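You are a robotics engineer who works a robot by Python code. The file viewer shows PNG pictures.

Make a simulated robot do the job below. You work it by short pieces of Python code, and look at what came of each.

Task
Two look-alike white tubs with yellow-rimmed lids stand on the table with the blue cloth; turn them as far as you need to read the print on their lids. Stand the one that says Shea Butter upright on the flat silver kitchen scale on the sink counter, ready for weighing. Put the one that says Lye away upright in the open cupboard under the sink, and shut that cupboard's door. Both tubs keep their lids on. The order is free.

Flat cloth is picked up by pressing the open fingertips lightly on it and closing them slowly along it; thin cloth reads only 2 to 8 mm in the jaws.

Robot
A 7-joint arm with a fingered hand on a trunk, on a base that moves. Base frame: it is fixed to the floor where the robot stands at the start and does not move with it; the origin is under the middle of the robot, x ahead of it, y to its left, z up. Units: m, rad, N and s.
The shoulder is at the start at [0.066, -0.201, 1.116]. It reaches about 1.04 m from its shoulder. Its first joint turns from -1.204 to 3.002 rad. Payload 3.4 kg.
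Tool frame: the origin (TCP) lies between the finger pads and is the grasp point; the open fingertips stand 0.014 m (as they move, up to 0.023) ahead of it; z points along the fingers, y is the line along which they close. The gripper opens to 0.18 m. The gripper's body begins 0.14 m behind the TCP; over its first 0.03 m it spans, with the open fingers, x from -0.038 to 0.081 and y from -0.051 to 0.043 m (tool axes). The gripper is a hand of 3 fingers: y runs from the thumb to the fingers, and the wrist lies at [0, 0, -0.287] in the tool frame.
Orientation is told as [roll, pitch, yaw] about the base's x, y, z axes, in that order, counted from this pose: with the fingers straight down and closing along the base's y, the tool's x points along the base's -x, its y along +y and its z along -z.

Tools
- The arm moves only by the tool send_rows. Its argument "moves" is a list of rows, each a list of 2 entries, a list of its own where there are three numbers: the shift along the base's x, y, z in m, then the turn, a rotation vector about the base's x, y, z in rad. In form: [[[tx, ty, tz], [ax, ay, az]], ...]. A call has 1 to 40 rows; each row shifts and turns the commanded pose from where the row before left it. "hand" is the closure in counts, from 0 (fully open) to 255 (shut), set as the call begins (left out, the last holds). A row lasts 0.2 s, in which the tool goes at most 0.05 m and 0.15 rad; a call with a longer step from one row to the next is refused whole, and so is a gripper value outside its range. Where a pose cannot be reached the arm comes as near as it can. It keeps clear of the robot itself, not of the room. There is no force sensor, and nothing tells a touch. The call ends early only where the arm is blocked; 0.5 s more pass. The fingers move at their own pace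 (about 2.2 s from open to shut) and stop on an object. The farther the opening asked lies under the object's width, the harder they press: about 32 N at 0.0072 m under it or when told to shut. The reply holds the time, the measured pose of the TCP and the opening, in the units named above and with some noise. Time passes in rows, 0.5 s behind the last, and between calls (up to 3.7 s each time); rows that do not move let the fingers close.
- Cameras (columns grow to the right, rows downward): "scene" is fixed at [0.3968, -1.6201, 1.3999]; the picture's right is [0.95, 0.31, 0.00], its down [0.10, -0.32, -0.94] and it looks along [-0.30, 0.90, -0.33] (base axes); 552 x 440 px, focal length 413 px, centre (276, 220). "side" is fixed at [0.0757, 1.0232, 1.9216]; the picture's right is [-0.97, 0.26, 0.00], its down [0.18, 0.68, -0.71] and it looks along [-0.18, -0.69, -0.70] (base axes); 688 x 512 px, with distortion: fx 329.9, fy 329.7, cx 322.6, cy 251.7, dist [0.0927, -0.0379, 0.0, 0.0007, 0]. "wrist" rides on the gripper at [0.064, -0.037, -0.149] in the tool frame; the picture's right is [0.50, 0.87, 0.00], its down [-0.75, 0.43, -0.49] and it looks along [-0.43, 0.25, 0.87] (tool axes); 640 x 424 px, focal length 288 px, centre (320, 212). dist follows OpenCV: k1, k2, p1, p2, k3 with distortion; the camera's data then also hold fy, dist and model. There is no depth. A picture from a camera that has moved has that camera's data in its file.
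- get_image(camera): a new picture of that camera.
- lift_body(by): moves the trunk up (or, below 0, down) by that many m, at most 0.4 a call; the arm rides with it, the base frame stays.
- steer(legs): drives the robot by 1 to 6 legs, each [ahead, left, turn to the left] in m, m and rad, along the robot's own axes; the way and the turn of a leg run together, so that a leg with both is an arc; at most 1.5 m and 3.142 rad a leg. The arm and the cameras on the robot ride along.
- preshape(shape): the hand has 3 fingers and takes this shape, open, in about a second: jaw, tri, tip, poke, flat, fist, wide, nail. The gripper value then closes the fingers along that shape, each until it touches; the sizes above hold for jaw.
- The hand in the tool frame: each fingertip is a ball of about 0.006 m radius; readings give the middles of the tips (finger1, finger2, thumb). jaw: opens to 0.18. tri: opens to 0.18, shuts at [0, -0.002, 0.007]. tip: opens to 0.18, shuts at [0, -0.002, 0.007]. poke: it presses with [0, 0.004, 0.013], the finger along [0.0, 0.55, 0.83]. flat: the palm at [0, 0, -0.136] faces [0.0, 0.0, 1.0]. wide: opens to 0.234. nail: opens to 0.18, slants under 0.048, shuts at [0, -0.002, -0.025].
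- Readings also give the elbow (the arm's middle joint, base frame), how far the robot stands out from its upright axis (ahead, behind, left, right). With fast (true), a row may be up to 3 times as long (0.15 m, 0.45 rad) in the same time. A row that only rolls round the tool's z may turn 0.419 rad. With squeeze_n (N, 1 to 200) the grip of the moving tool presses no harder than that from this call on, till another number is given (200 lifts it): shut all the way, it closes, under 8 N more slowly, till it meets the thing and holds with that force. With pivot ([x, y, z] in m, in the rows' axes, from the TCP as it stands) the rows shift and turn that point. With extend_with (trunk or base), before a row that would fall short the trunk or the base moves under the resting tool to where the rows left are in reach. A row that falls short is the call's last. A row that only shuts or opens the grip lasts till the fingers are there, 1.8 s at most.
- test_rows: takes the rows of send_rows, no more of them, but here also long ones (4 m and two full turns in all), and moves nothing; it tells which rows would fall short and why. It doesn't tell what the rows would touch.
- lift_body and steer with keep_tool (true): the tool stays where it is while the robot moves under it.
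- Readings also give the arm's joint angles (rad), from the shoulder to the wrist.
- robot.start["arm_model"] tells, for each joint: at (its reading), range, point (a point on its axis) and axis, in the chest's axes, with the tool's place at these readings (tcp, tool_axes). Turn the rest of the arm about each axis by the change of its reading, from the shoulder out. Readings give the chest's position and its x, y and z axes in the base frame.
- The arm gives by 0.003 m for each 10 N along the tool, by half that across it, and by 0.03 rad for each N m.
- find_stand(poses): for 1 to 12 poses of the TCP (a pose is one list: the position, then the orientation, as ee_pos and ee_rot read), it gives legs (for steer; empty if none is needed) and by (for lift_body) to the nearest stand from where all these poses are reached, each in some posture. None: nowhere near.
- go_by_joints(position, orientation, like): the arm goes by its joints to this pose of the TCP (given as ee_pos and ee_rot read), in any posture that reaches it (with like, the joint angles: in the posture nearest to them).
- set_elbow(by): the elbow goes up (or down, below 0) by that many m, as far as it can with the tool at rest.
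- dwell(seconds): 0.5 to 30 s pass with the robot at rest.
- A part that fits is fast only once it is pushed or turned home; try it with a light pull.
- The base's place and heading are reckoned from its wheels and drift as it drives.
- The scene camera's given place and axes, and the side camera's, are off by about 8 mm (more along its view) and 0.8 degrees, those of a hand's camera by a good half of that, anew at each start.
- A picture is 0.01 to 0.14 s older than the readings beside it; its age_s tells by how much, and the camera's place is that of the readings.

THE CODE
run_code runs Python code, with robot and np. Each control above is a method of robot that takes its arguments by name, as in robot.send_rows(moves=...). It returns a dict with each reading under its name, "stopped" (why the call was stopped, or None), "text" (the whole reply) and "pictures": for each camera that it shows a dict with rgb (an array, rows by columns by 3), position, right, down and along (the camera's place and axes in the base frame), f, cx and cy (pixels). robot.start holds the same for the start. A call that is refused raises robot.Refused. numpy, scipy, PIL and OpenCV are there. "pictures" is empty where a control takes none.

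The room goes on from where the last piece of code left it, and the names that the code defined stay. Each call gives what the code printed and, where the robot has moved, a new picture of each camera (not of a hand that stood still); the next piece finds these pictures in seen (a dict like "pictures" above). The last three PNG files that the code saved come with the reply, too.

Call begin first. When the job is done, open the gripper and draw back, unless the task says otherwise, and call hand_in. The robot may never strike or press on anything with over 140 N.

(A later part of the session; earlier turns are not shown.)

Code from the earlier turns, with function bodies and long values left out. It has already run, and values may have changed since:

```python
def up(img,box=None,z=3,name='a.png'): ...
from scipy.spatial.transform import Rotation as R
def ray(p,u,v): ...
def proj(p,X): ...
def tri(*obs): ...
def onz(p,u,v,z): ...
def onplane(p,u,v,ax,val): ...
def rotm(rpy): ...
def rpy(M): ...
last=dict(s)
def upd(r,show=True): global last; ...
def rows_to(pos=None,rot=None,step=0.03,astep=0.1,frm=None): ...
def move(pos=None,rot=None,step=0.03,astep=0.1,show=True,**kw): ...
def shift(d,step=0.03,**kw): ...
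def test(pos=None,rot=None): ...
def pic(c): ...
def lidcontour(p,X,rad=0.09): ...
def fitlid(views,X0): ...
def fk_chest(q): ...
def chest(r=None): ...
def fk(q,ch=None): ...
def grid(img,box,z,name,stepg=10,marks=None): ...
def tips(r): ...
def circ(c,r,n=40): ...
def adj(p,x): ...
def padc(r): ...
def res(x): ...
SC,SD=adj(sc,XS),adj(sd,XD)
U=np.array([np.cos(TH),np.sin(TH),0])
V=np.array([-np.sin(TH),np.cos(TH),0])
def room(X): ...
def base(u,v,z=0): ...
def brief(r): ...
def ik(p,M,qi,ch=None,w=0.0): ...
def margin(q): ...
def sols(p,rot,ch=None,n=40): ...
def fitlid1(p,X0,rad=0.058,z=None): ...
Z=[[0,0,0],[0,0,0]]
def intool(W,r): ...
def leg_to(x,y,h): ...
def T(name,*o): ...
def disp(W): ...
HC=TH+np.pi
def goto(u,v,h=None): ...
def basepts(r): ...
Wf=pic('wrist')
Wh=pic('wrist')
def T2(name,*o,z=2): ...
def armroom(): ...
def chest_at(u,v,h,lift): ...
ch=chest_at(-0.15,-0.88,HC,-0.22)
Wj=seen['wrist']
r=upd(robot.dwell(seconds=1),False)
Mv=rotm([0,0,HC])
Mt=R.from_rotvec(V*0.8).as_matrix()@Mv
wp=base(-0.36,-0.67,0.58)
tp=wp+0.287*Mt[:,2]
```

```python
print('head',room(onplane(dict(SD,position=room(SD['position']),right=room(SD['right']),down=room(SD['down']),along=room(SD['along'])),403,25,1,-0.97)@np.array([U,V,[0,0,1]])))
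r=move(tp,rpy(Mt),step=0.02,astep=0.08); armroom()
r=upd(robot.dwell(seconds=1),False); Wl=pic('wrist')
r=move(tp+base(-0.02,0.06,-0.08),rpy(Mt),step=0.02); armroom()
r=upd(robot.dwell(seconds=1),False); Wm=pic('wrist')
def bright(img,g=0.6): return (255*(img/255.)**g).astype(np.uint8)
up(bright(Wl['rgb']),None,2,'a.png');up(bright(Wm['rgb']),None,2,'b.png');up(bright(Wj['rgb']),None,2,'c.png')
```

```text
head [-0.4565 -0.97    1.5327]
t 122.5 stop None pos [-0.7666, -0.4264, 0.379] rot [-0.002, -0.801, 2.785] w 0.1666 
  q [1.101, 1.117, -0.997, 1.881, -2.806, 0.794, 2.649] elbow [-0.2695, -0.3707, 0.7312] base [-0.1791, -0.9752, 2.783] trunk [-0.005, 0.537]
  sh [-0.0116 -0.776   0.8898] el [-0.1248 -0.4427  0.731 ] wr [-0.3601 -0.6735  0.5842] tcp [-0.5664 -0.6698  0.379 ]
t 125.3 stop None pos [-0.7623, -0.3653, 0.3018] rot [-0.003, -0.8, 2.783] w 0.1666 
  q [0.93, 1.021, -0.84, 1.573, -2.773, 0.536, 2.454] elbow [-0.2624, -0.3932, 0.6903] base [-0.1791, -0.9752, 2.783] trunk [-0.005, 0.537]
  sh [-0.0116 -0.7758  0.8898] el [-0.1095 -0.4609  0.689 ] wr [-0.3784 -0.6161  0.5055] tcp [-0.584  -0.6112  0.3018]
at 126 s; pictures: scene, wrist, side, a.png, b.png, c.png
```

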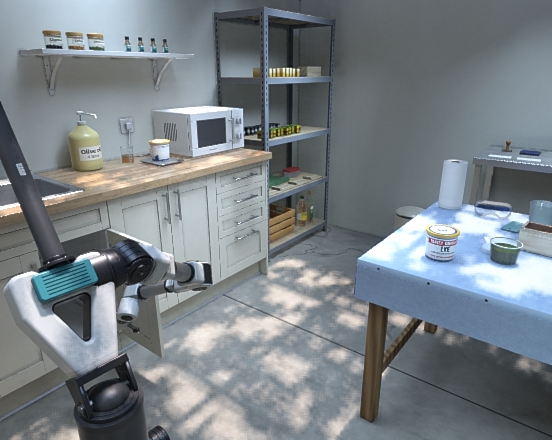

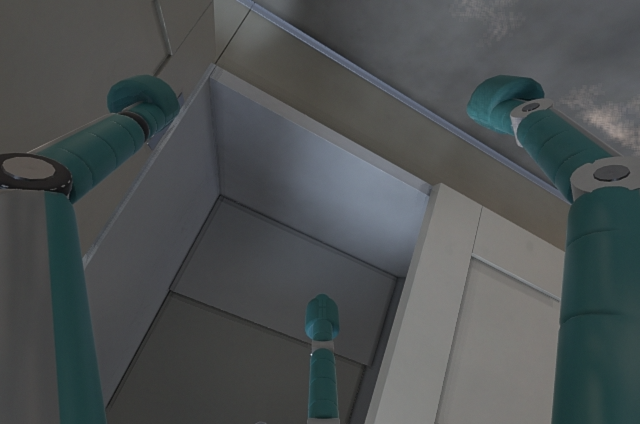

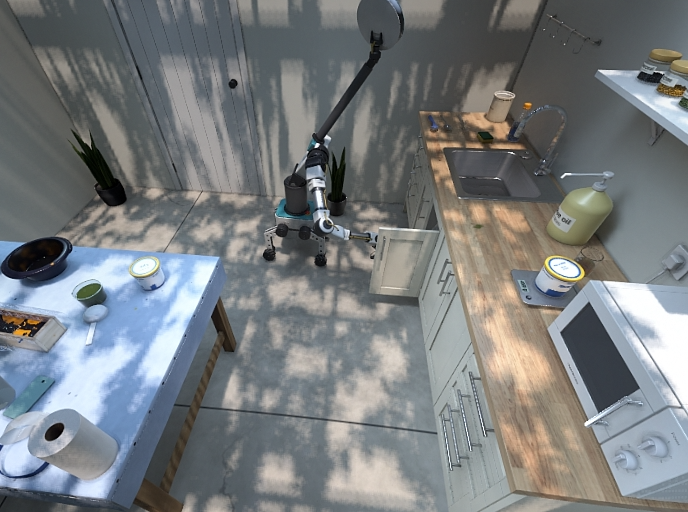

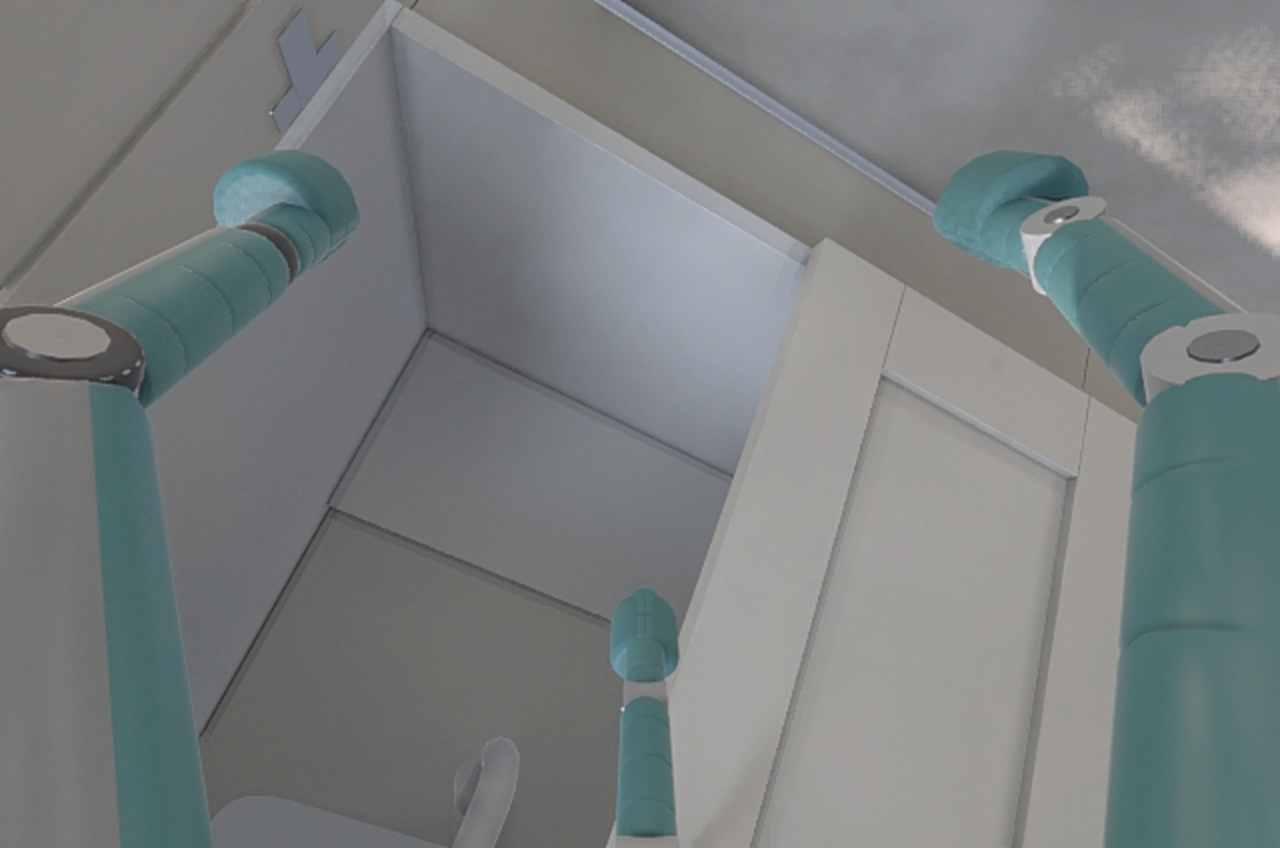

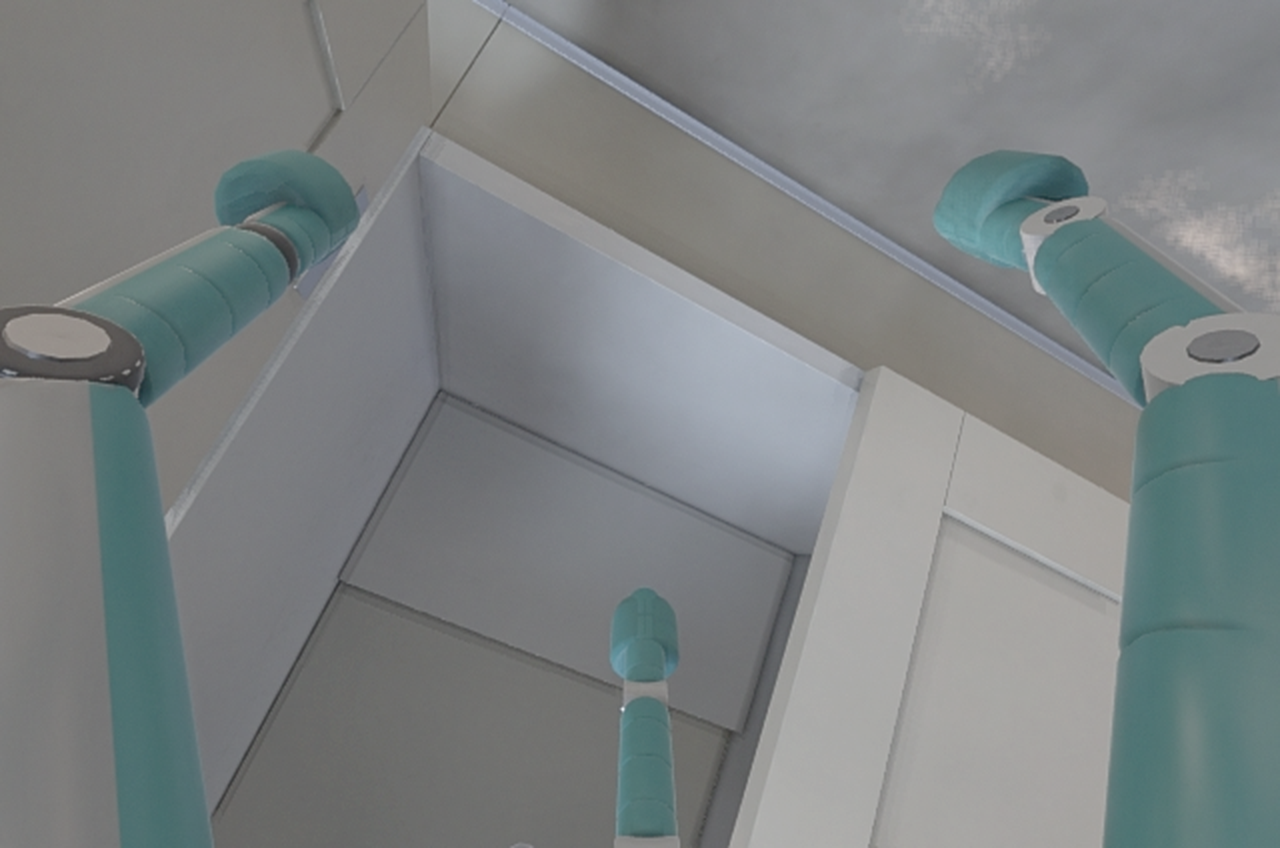

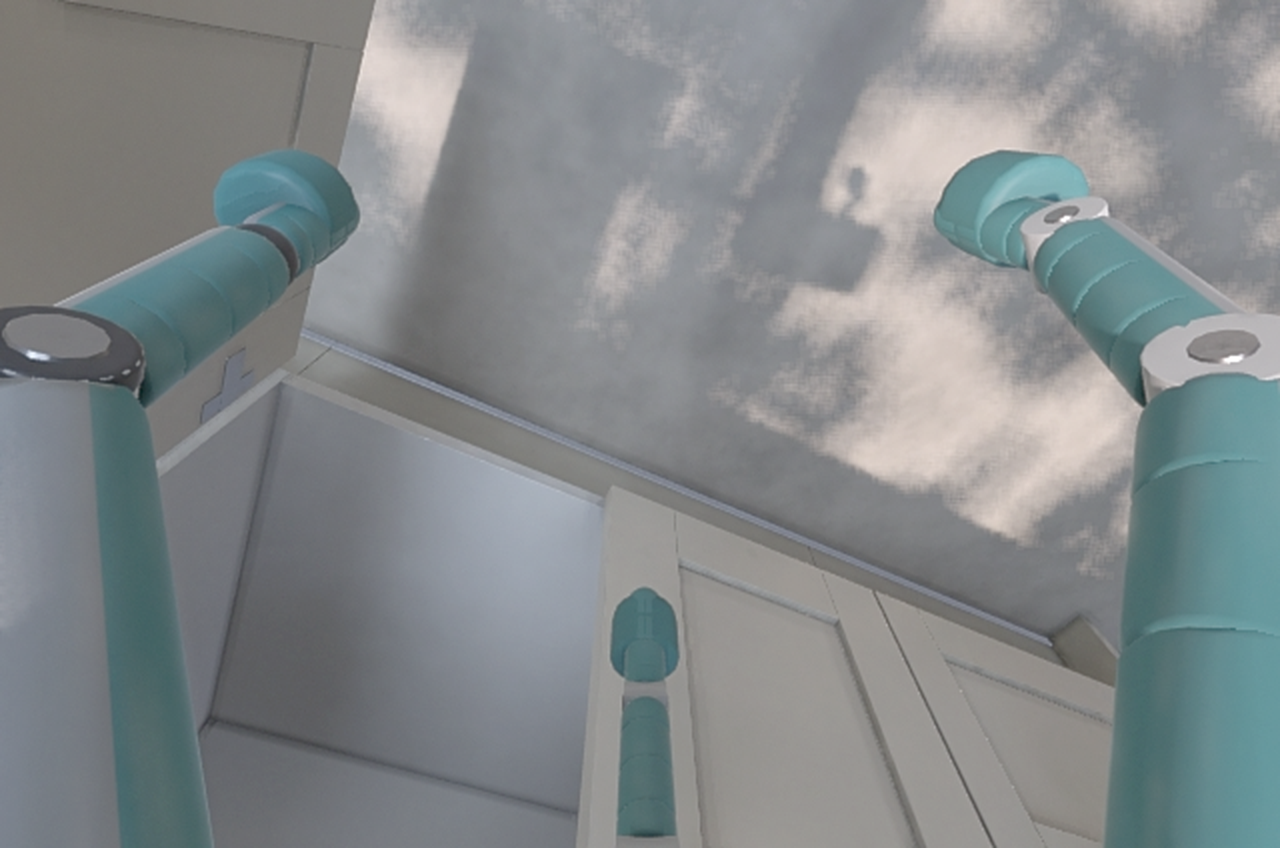

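```python
A1=T2('front right inner',(Wl,391,26),(Wm,419,152),(Wj,281,383))
A2=T2('back right',(Wl,429,329),(Wm,441,390),(Wj,211,718))
A3=T2('left door bottom',(Wl,827,238),(Wm,882,366),(Wj,612,486))
A4=T2('left door panel corner',(Wl,884,370),(Wm,945,507),(Wj,680,561))
T2('trap bottom',(Wl,503,737),(Wm,521,842))
def onu(p,a,b,u):
    o,d=ray(p,a,b); return o+d*(u-o@U)/(d@U)
def onv(p,a,b,v):
    o,d=ray(p,a,b); return o+d*(v-o@V)/(d@V)
print('trap at u=-1.03',room(onu(Wl,503/2,737/2,-1.03)),'basin',room(onz(Wl,250/2,797/2,0.74)))
zf=A1[2]
print('front edge',[room(onz(p,a/2,b/2,zf)) for p,a,b in[(Wl,804,266),(Wm,858,392),(Wj,603,507)]])
print('door bottom edge',[room(onz(p,a/2,b/2,A3[2])) for p,a,b in[(Wj,375,0),(Wj,302,330),(Wm,428,5),(Wm,430,120)]])
# back to vertical, extended
r=move(base(-0.50,-0.66,0.30),[0,0,HC],step=0.02,astep=0.08); armroom()
r=move(base(-0.62,-0.66,0.29),[0,0,HC],step=0.02,astep=0.08); armroom()
```

```text
front right inner [-0.7748 -0.4719  0.1544] [0.0024 0.002  0.0017]
back right [-1.3091 -0.5079  0.1633] [0.0033 0.0026 0.0007]
left door bottom [-0.7302 -0.7934  0.1464] [0.0036 0.0019 0.0034]
left door panel corner [-0.7288 -0.8688  0.2175] [0.0029 0.0018 0.0032]
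trap bottom [-1.0886 -0.8011  0.6006] [0.0035 0.0035]
trap at u=-1.03 [-1.03   -0.7892  0.5846] basin [-1.1646 -0.6001  0.74  ]
front edge [array([-0.753 , -0.7961,  0.1544]), array([-0.7628, -0.8052,  0.1544]), array([-0.7565, -0.7941,  0.1544])]
door bottom edge [array([-0.4569, -0.4601,  0.1464]), array([-0.72  , -0.4746,  0.1464]), array([-0.6764, -0.4709,  0.1464]), array([-0.7545, -0.4729,  0.1464])]
t 129.8 stop None pos [-0.6995, -0.4387, 0.2967] rot [0.0, 0.001, 2.776] w 0.1666 
  q [1.285, 0.869, -1.011, 1.344, -2.056, 1.311, 1.963] elbow [-0.3575, -0.3976, 0.6944] base [-0.1791, -0.9752, 2.783] trunk [-0.005, 0.537]
  sh [-0.012  -0.7771  0.8883] el [-0.2009 -0.502   0.694 ] wr [-0.5003 -0.6659  0.5879] tcp [-0.4993 -0.6576  0.2967]
t 131.8 stop None pos [-0.8159, -0.3992, 0.2908] rot [0.003, -0.005, 2.784] w 0.1666 
  q [1.482, 0.579, -0.993, 0.782, -2.08, 1.292, 1.681] elbow [-0.4702, -0.4503, 0.694] base [-0.1791, -0.9752, 2.783] trunk [-0.005, 0.537]
  sh [-0.0115 -0.7774  0.8882] el [-0.2873 -0.5911  0.6926] wr [-0.6184 -0.6683  0.5818] tcp [-0.6221 -0.6618  0.2908]
at 132 s; pictures: scene, wrist, side
```

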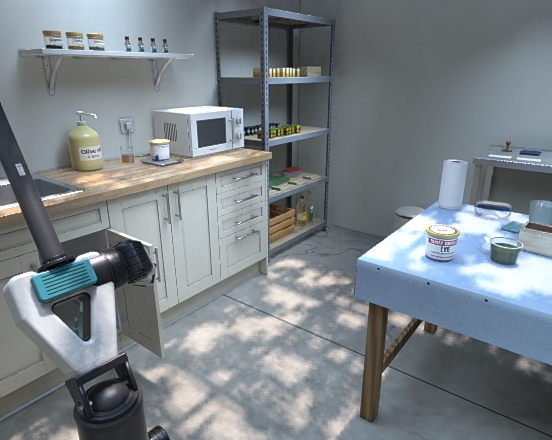

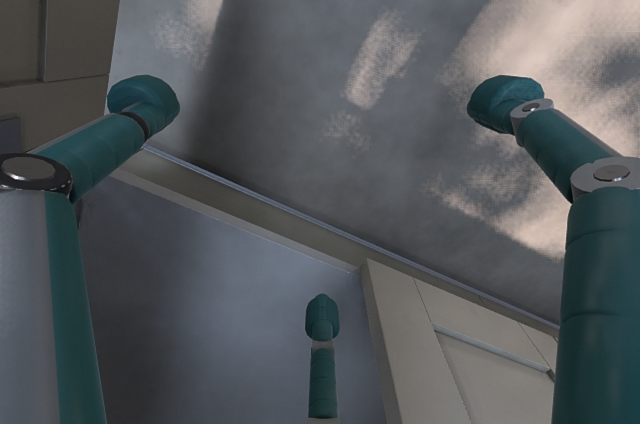

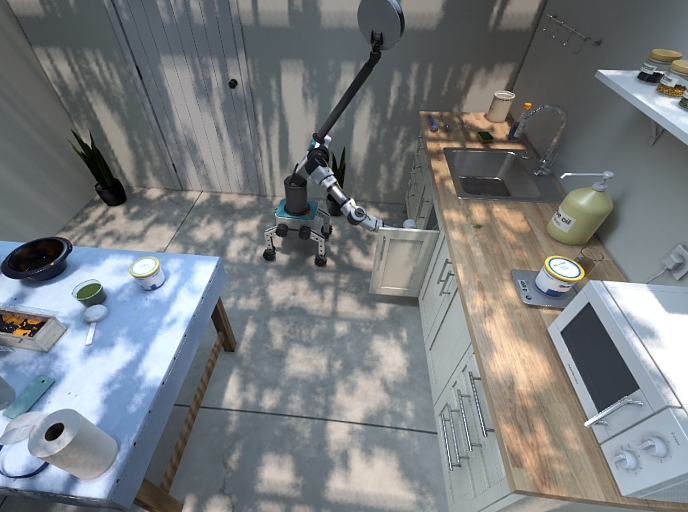

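```python
Wn=seen['wrist']; Qin=last['joint angles']
r=move(base(-0.50,-0.68,0.31),[0,0,HC],step=0.025); armroom()
r=upd(robot.lift_body(by=0.37)); armroom()
r=move(base(-0.40,-0.75,1.04),[0,0,HC],step=0.035); armroom()
r=upd(robot.steer(legs=[[0,0,-np.pi/2]]))
r=goto(0.33,-0.55)
r=upd(robot.dwell(seconds=2)); armroom()
```

```text
t 133.4 stop None pos [-0.7075, -0.4563, 0.3075] rot [0.001, 0.001, 2.784] w 0.1666 
  q [1.297, 0.857, -1.011, 1.384, -2.068, 1.346, 2.002] elbow [-0.3663, -0.3984, 0.6953] base [-0.1791, -0.9752, 2.783] trunk [-0.005, 0.537]
  sh [-0.0115 -0.7757  0.8885] el [-0.2049 -0.5039  0.694 ] wr [-0.4995 -0.6828  0.5989] tcp [-0.5005 -0.6769  0.3075]
t 138.4 stop None pos [-0.7073, -0.4572, 0.6787] rot [-0.002, 0.001, 2.776] w 0.1666 
  q [1.051, 0.459, -1.143, 0.539, -1.97, 1.241, 1.621] elbow [-0.3801, -0.5313, 1.0965] base [-0.1791, -0.9752, 2.783] trunk [-0.375, 0.167]
  sh [ 0.1443 -0.7741  1.2707] el [-0.1692 -0.6307  1.0968] wr [-0.4991 -0.6817  0.9696] tcp [-0.5    -0.6777  0.6787]
t 142.0 stop None pos [-0.6422, -0.5615, 1.0416] rot [0.0, 0.001, 2.776] w 0.1666 
  q [1.468, 0.794, -1.204, 1.473, -1.695, 1.838, 2.224] elbow [-0.3208, -0.4352, 1.2418] base [-0.1791, -0.9752, 2.783] trunk [-0.375, 0.167]
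  sh [ 0.1447 -0.7754  1.2682] el [-0.1464 -0.523   1.2428] wr [-0.3994 -0.7587  1.331 ] tcp [-0.4023 -0.7523  1.0416]
t 146.1 stop None pos [0.2189, -0.5011, 1.0423] rot [0.001, 0.002, 1.231] w 0.1666 
  q [1.468, 0.794, -1.203, 1.473, -1.695, 1.838, 2.224] elbow [0.3517, -0.8202, 1.2432] base [-0.1821, -0.9721, 1.242] trunk [-0.375, 0.167]
t 149.8 stop None pos [0.526, -0.1539, 1.0423] rot [-0.001, 0.002, 1.231] w 0.1666 
  q [1.47, 0.791, -1.204, 1.473, -1.696, 1.84, 2.225] elbow [0.6563, -0.4734, 1.2424] base [0.1239, -0.6184, 1.235] trunk [-0.375, 0.167]
  room base [ 0.3345 -0.5347] hdg room 91.46028769865667 tcp [0.5464 0.042  1.0423] [0.669, 0.286, 0.268, 0.541]
t 151.8 stop None pos [0.527, -0.1538, 1.0425] rot [0.0, 0.002, 1.231] w 0.1666 
  q [1.468, 0.794, -1.203, 1.473, -1.695, 1.838, 2.222] elbow [0.6551, -0.4742, 1.2435] base [0.1244, -0.6186, 1.235] trunk [-0.375, 0.167]
  sh [ 0.5368 -0.5042  1.2679] el [ 0.7828 -0.2077  1.2425] wr [0.5418 0.0401 1.331 ] tcp [0.5473 0.0424 1.0425]
at 152 s; pictures: scene, wrist, side
```

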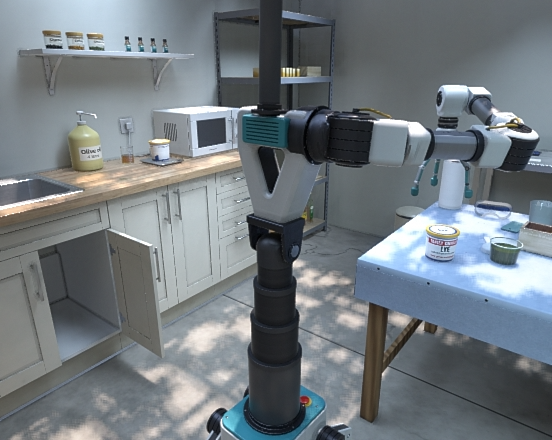

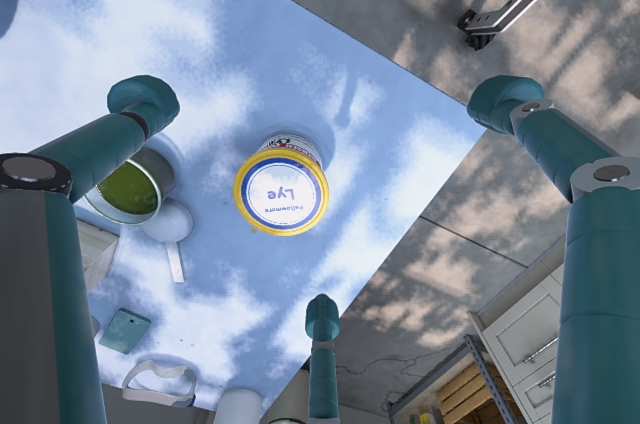

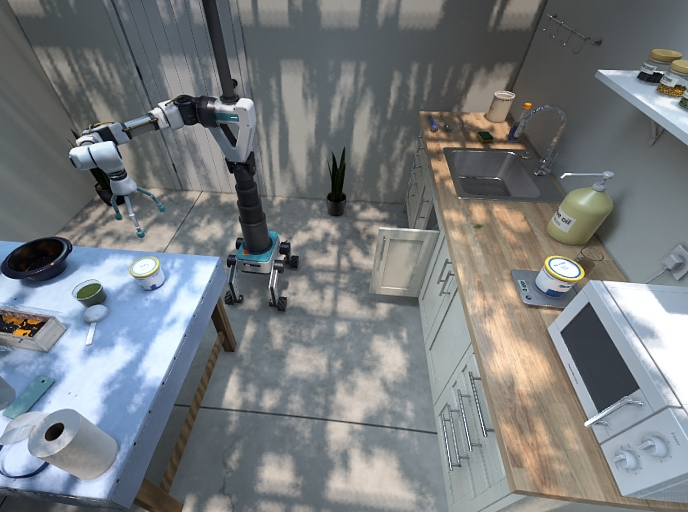

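```python
yl=1.231
W=seen['wrist']; X0=onz(W,281,192,0.875); x,e=fitlid1(W,X0); print(x,e,fitlid1(W,X0,z=0.8755))
corr=rotm([0,0,yl])@np.array([-0.0035,0.0015,0])
x,e=fitlid1(W,X0,z=0.8755)
r=move([x[0]+corr[0],x[1]+corr[1],0.92],[0,0,yl],step=0.02,hand=10)
r=upd(robot.dwell(seconds=1),False)
W=pic('wrist'); x,e=fitlid1(W,X0,z=0.8755); print(x,e,fitlid1(W,X0))
print('offset',x[:2]+corr[:2]-np.array(last['ee_pos'][:2]))
```

```text
[ 0.5587 -0.0667  0.8742] 0.0005303998579249792 (array([ 0.5587, -0.0673,  0.0578]), np.float64(0.0005282331771418083))
t 154.5 stop None pos [0.5573, -0.0647, 0.9223] rot [0.0, 0.002, 1.231] w 0.174 
  q [1.365, 0.604, -1.265, 1.054, -1.826, 1.625, 1.991] elbow [0.6122, -0.4204, 1.2013] base [0.1244, -0.6186, 1.235] trunk [-0.375, 0.167]
[ 0.5591 -0.0651  0.0577] 0.00014613125820596618 (array([ 0.559 , -0.0648,  0.8746]), np.float64(0.00014680234802909547))
offset [0.0022 0.0035]
at 156 s; pictures: scene, wrist, side
```

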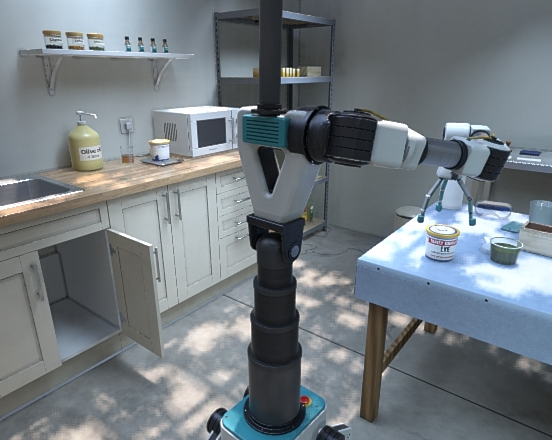

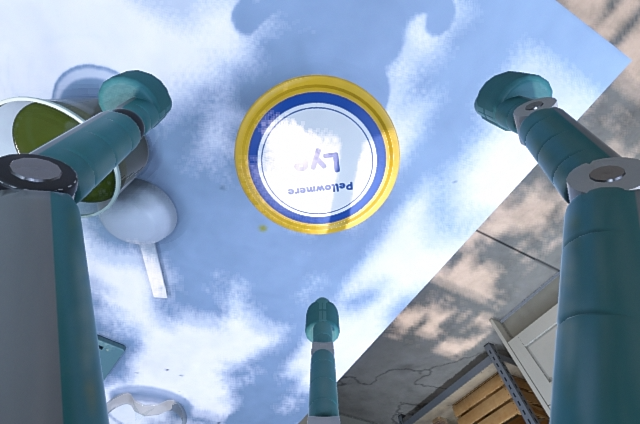

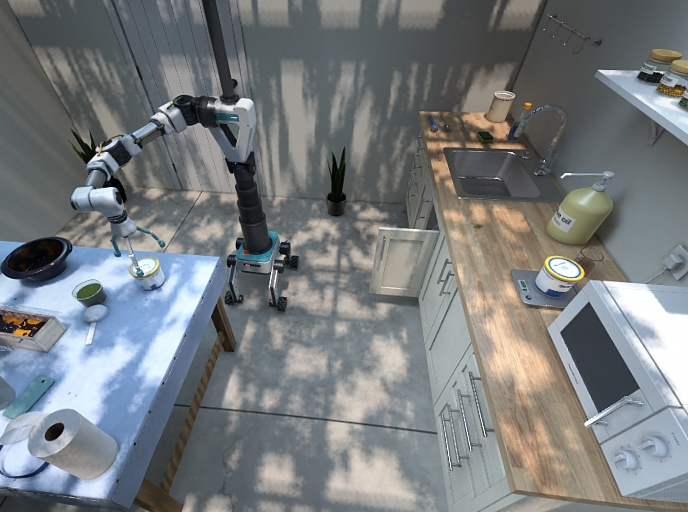

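```python
r=move([x[0]+corr[0],x[1]+corr[1],0.837],[0,0,yl],step=0.012)
r=upd(robot.send_rows(moves=[Z]*4,hand=85))
W=pic('wrist'); print(intool(W,last),r['fingertips'])
S=pic('scene'); grid(S['rgb'],(400,170,500,280),9,'a.png')
```

```text
t 157.7 stop None pos [0.5593, -0.0609, 0.8328] rot [0.0, 0.002, 1.231] w 0.174 
  q [1.257, 0.562, -1.29, 0.955, -1.862, 1.485, 1.943] elbow [0.6015, -0.4137, 1.1651] base [0.1244, -0.6186, 1.235] trunk [-0.375, 0.167]
t 159.7 stop None pos [0.5583, -0.0617, 0.8338] rot [0.0, 0.002, 1.231] w 0.1205 
  q [1.257, 0.562, -1.29, 0.956, -1.864, 1.485, 1.944] elbow [0.6015, -0.4137, 1.1651] base [0.1243, -0.6186, 1.235] trunk [-0.375, 0.167]
(array([ 0.0027, -0.002 , -0.0427]), np.float64(0.00022155339603752557)) [[0.0581, 0.0339, 0.0059], [-0.0576, 0.0327, 0.0066], [-0.0002, -0.066, 0.0069]]
at 160 s; pictures: scene, wrist, side, a.png
```

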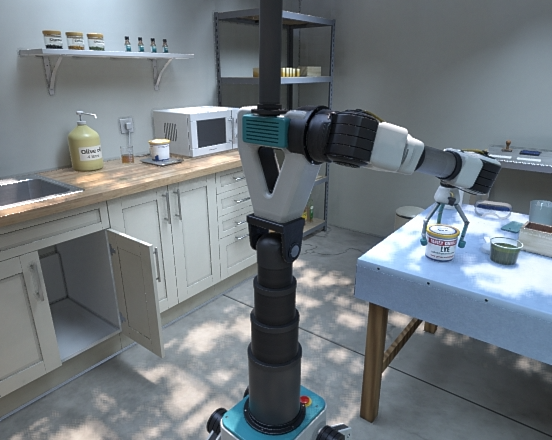

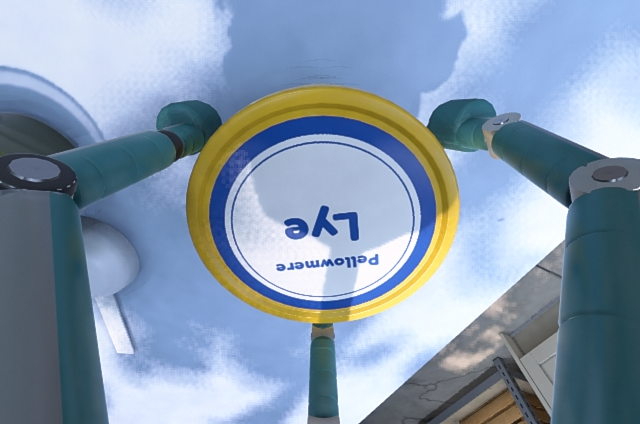

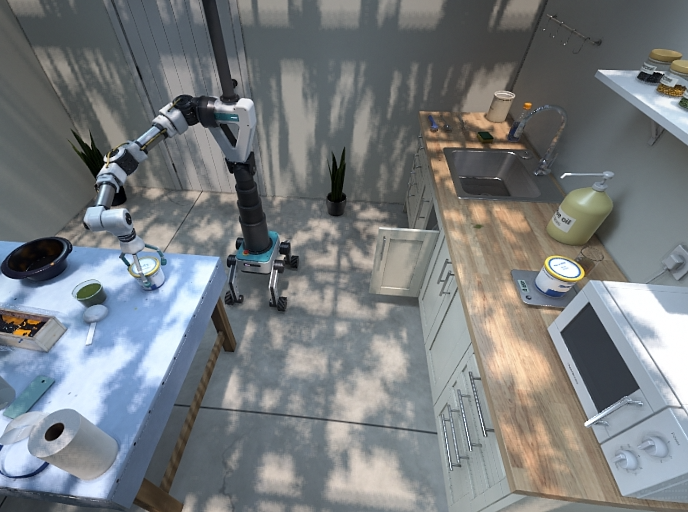

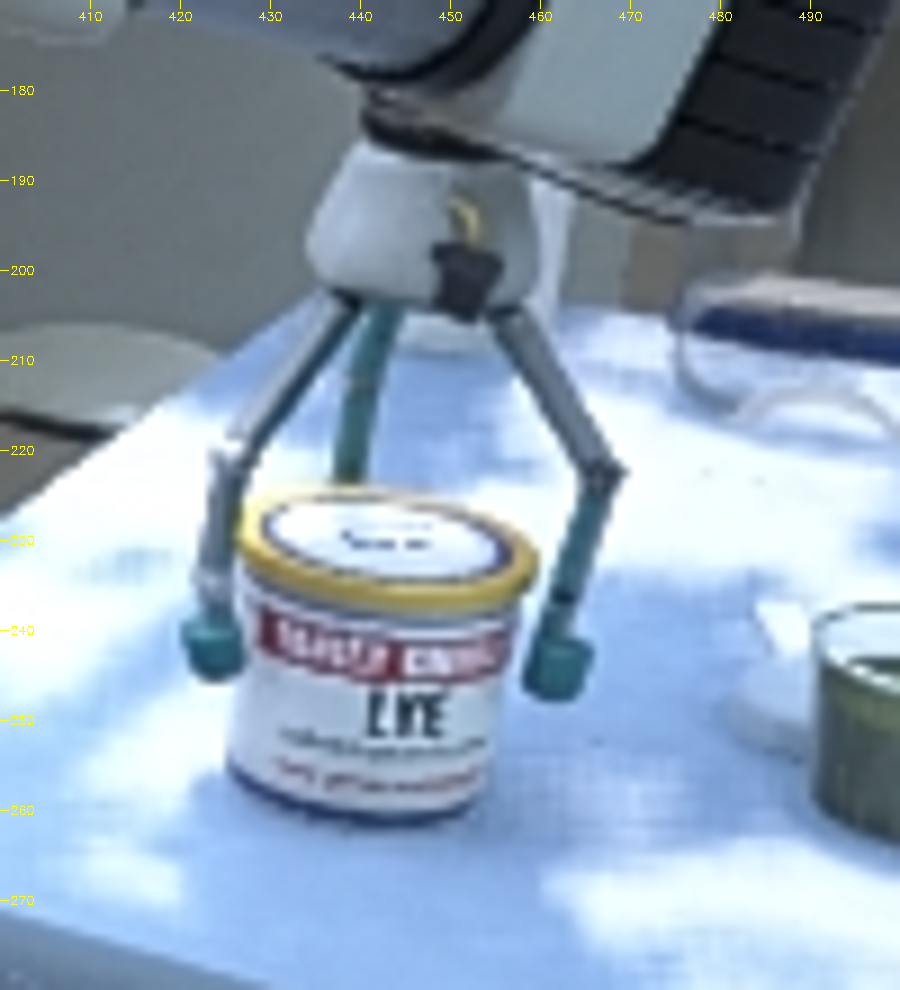

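```python
r=upd(robot.send_rows(moves=[Z]*4,hand=255,squeeze_n=25)); print(r['fingertips'])
Wg=pic('wrist'); zg=last['ee_pos'][2]; print(intool(Wg,last))
r=shift([0,0,0.03],step=0.008); print(r['fingertips'])
W=pic('wrist'); print(intool(W,last))
S=pic('scene'); grid(S['rgb'],(400,170,500,280),9,'a.png')
```

```text
t 161.4 stop None pos [0.5585, -0.0615, 0.8334] rot [0.0, 0.002, 1.231] w 0.0933 
  q [1.257, 0.564, -1.288, 0.956, -1.862, 1.484, 1.944] elbow [0.6015, -0.4137, 1.1651] base [0.1243, -0.6186, 1.235] trunk [-0.375, 0.167]
[[0.047, 0.0287, 0.0067], [-0.0457, 0.0278, 0.0082], [0.0005, -0.0533, 0.0057]]
(array([ 0.0033, -0.0005, -0.0434]), np.float64(0.00022309636316594683))
t 162.7 stop None pos [0.5598, -0.0612, 0.8631] rot [0.0, 0.0, 1.231] w 0.0933 
  q [1.295, 0.579, -1.281, 0.995, -1.852, 1.534, 1.962] elbow [0.606, -0.4158, 1.1766] base [0.1243, -0.6186, 1.235] trunk [-0.375, 0.167]
[[0.0467, 0.028, 0.0068], [-0.0457, 0.0278, 0.0082], [0.0005, -0.0533, 0.0057]]
(array([ 0.0047,  0.0014, -0.0442]), np.float64(0.00027747619119037925))
at 163 s; pictures: scene, wrist, side, a.png
```

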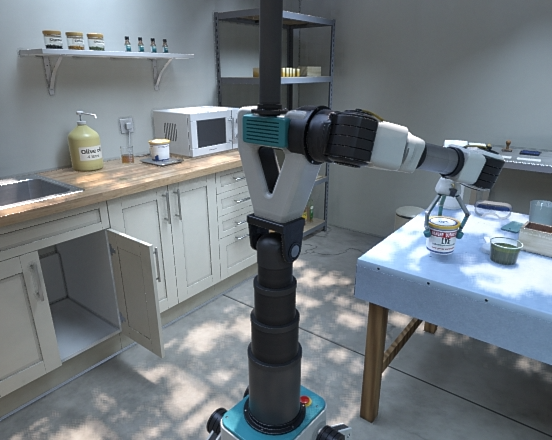

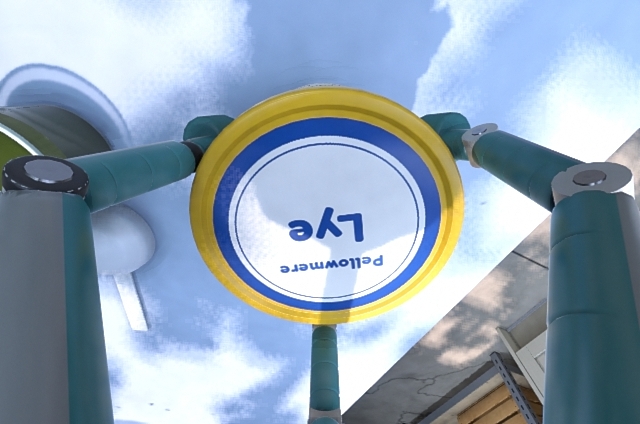

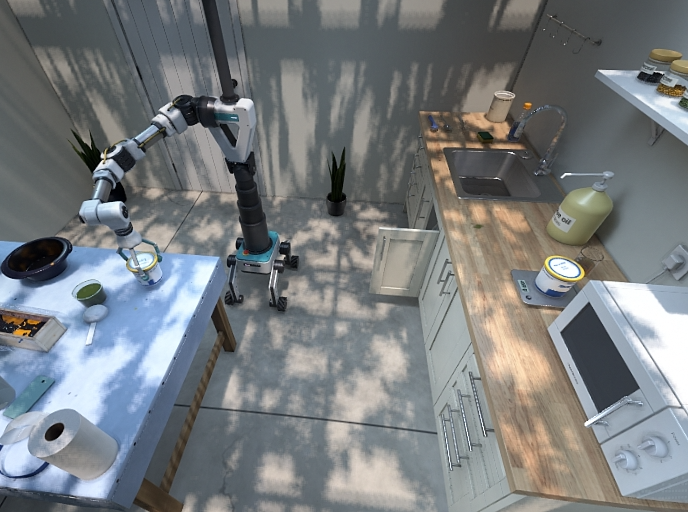

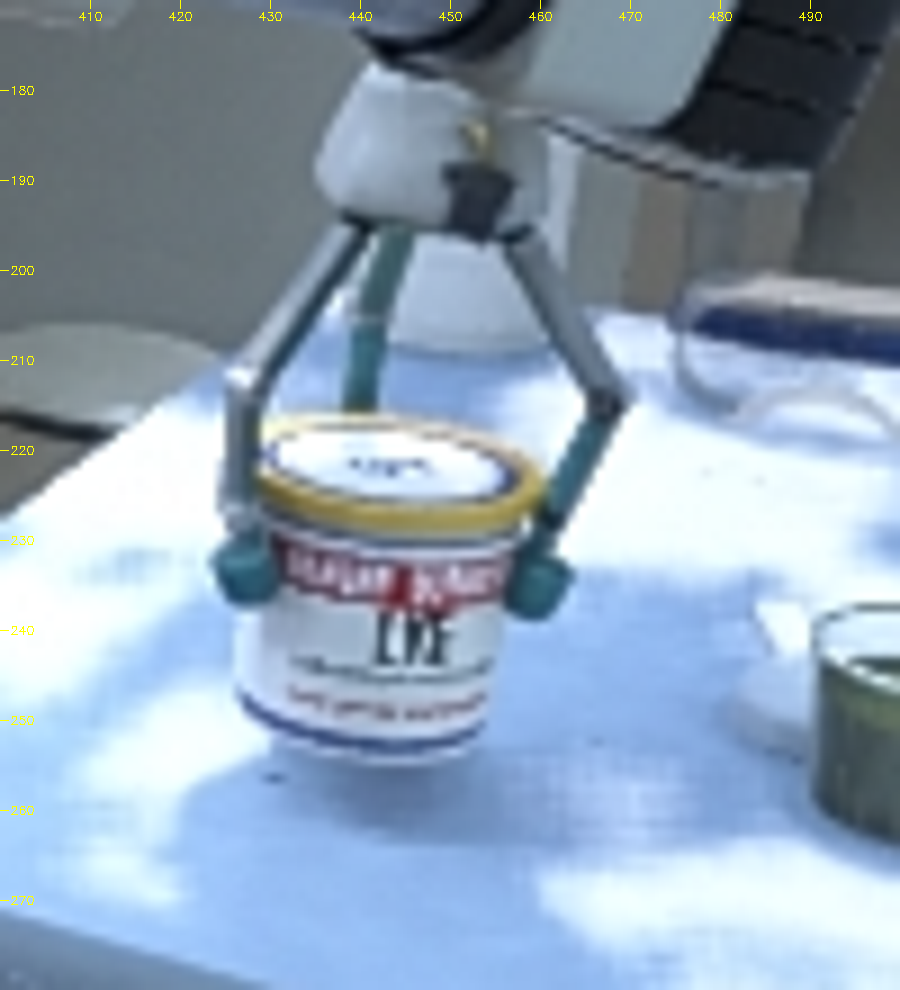

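```python
r=shift([0,0,0.08],step=0.02)
r=move(base(0.55,0.06,1.0),[0,0,yl],step=0.02)
r=goto(0.22,-0.93)
r=upd(robot.steer(legs=[[0,0,float(HC-last['robot x, y, heading'][2])+0.02]]))
r=upd(robot.dwell(seconds=2)); armroom(); print(r['fingertips'])
Wo=pic('wrist'); up(Wo['rgb'],None,2,'a.png')
```

```text
t 164.1 stop None pos [0.5581, -0.0606, 0.9443] rot [0.0, 0.002, 1.231] w 0.0933 
  q [1.396, 0.599, -1.258, 1.045, -1.819, 1.656, 1.988] elbow [0.6135, -0.4151, 1.2103] base [0.1243, -0.6186, 1.235] trunk [-0.375, 0.167]
t 165.6 stop None pos [0.5354, -0.1399, 1.0004] rot [-0.003, -0.002, 1.23] w 0.0933 
  q [1.414, 0.778, -1.218, 1.424, -1.744, 1.77, 2.183] elbow [0.6553, -0.4696, 1.2242] base [0.1243, -0.6187, 1.235] trunk [-0.375, 0.167]
t 168.4 stop None pos [0.2946, -0.4732, 1.0004] rot [-0.002, 0.0, 1.208] w 0.0933 
  q [1.412, 0.778, -1.218, 1.422, -1.742, 1.77, 2.182] elbow [0.4105, -0.8019, 1.2261] base [-0.1247, -0.9522, 1.216] trunk [-0.375, 0.167]
  room base [ 0.2199 -0.9348] hdg room 90.3716678879081 tcp [ 0.4428 -0.3385  1.0004] [0.68, 0.283, 0.27, 0.537]
t 172.7 stop None pos [-0.6163, -0.5493, 1.0004] rot [-0.002, -0.001, 2.821] w 0.0931 
  q [1.414, 0.778, -1.218, 1.422, -1.742, 1.772, 2.182] elbow [-0.2908, -0.4229, 1.225] base [-0.121, -0.9507, 2.829] trunk [-0.375, 0.167]
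t 174.7 stop None pos [-0.6159, -0.5488, 1.0004] rot [-0.002, -0.001, 2.821] w 0.0931 
  q [1.414, 0.777, -1.218, 1.422, -1.744, 1.77, 2.182] elbow [-0.2878, -0.4247, 1.2265] base [-0.1209, -0.9507, 2.827] trunk [-0.375, 0.167]
  sh [ 0.1809 -0.7332  1.2684] el [-0.1229 -0.4988  1.2259] wr [-0.3795 -0.7383  1.2904] tcp [-0.3822 -0.7311  1.0004]
[[0.0469, 0.0294, 0.0066], [-0.0458, 0.0291, 0.0071], [-0.0005, -0.0523, 0.0066]]
at 175 s; pictures: scene, wrist, side, a.png
```

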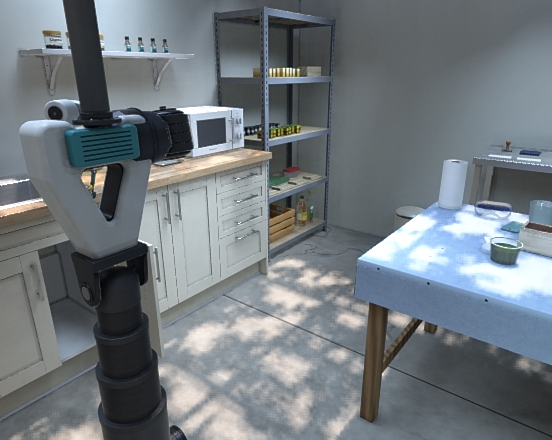

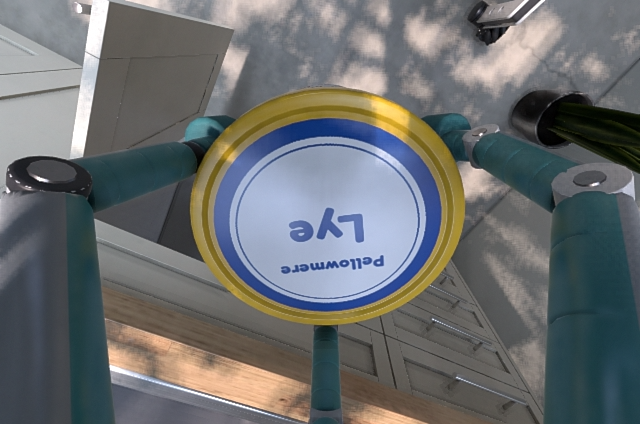

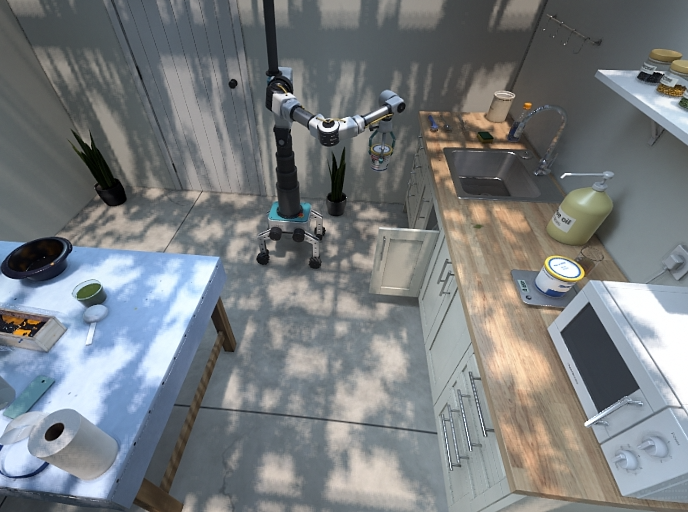

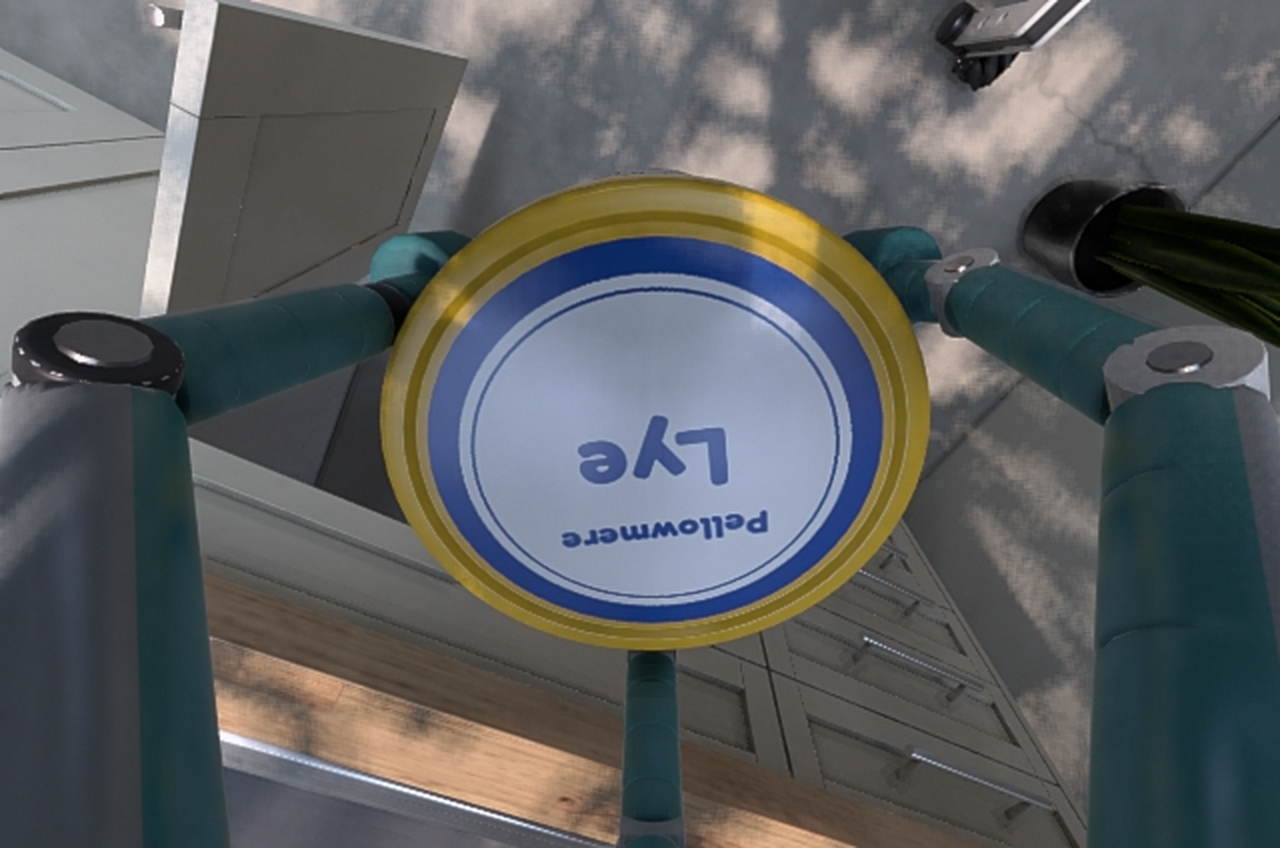

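```python
def pz(W,pts,z,s=2): return [room(onz(W,a/s,b/s,z)) for a,b in pts]
def ang(a,b): return np.degrees(np.arctan2(b[0]-a[0],b[1]-a[1]))
print('door top inner',pz(Wo,[(219,3),(165,310)],0.728),'bottom',pz(Wo,[(468,59),(415,230)],0.15))
e=pz(Wo,[(620,768),(208,635)],0.915); print('counter',e,ang(*e))
e=pz(Wo,[(410,523),(190,437)],0.73); print('rail',e,ang(*e))
print('previous frame: counter',pz(Wh,[(1120,637),(0,127)],0.915),pz(Wf,[(1118,655),(0,170)],0.915))
e=pz(Wh,[(905,648),(295,404)],0.917); print('sink prev',e,ang(*e))
e=pz(Wo,[(590,843),(220,733)],0.917); print('sink now',e,ang(*e))
e=pz(Wj,[(1113,686),(612,486)],0.15); print('door bottoms prev',e,ang(*e))
```

```text
door top inner [array([-0.4118, -0.4561,  0.728 ]), array([-0.6283, -0.4653,  0.728 ])] bottom [array([-0.4122, -0.4535,  0.15  ]), array([-0.6826, -0.478 ,  0.15  ])]
counter [array([-0.6724, -0.8994,  0.915 ]), array([-0.6861, -0.6257,  0.915 ])] -2.8625832874790005
rail [array([-0.7214, -0.6962,  0.73  ]), array([-0.733 , -0.5054,  0.73  ])] -3.4648812610795536
previous frame: counter [array([-0.6623, -1.2016,  0.915 ]), array([-0.7006, -0.3602,  0.915 ])] [array([-0.6811, -0.84  ,  0.915 ]), array([-0.7276,  0.0211,  0.915 ])]
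sink prev [array([-0.7634, -1.0487,  0.917 ]), array([-0.7868, -0.535 ,  0.917 ])] -2.61470583863103
sink now [array([-0.7684, -0.9305,  0.917 ]), array([-0.7762, -0.6539,  0.917 ])] -1.604650233297734
door bottoms prev [array([-0.6906, -1.5081,  0.15  ]), array([-0.7313, -0.7909,  0.15  ])] -3.245016570947068
at 175 s; pictures: none, as the robot has not moved
```

```python
yc=2.827
r=move(base(-0.43,-0.68,0.68),[0,0,yc],step=0.025); armroom()
r=upd(robot.lift_body(by=-0.2)); armroom()
r=upd(robot.lift_body(by=-0.17)); armroom()
r=upd(robot.dwell(seconds=1),False); print(r['fingertips'])
Wp=pic('wrist'); up(bright(Wp['rgb']),None,2,'a.png')
```

```text
t 178.1 stop None pos [-0.6433, -0.484, 0.6803] rot [0.0, 0.001, 2.821] w 0.0931 
  q [1.04, 0.579, -1.288, 0.819, -1.894, 1.232, 1.806] elbow [-0.3073, -0.4857, 1.0993] base [-0.1209, -0.9507, 2.827] trunk [-0.375, 0.167]
  sh [ 0.1809 -0.7332  1.2684] el [-0.1199 -0.5621  1.0971] wr [-0.4294 -0.6864  0.9694] tcp [-0.4307 -0.6801  0.6803]
t 181.2 stop None pos [-0.6441, -0.4854, 0.4816] rot [0.002, 0.001, 2.823] w 0.0931 
  q [1.134, 0.738, -1.203, 1.154, -1.979, 1.281, 1.958] elbow [-0.3038, -0.4294, 0.886] base [-0.1211, -0.9506, 2.827] trunk [-0.175, 0.367]
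  sh [ 0.1198 -0.7365  1.0654] el [-0.1373 -0.5117  0.8853] wr [-0.4278 -0.6859  0.7715] tcp [-0.4309 -0.6817  0.4816]
t 184.1 stop None pos [-0.6432, -0.4855, 0.3111] rot [-0.002, 0.001, 2.825] w 0.0931 
  q [1.182, 0.871, -0.913, 1.529, -2.138, 1.398, 2.08] elbow [-0.3072, -0.3854, 0.6823] base [-0.121, -0.9507, 2.827] trunk [-0.005, 0.537]
  sh [ 0.0253 -0.7423  0.8905] el [-0.1559 -0.473   0.6815] wr [-0.4298 -0.6891  0.6022] tcp [-0.4301 -0.6815  0.3111]
[[0.046, 0.0287, 0.0069], [-0.0458, 0.0291, 0.0071], [-0.0005, -0.0523, 0.0066]]
at 185 s; pictures: scene, wrist, side, a.png
```

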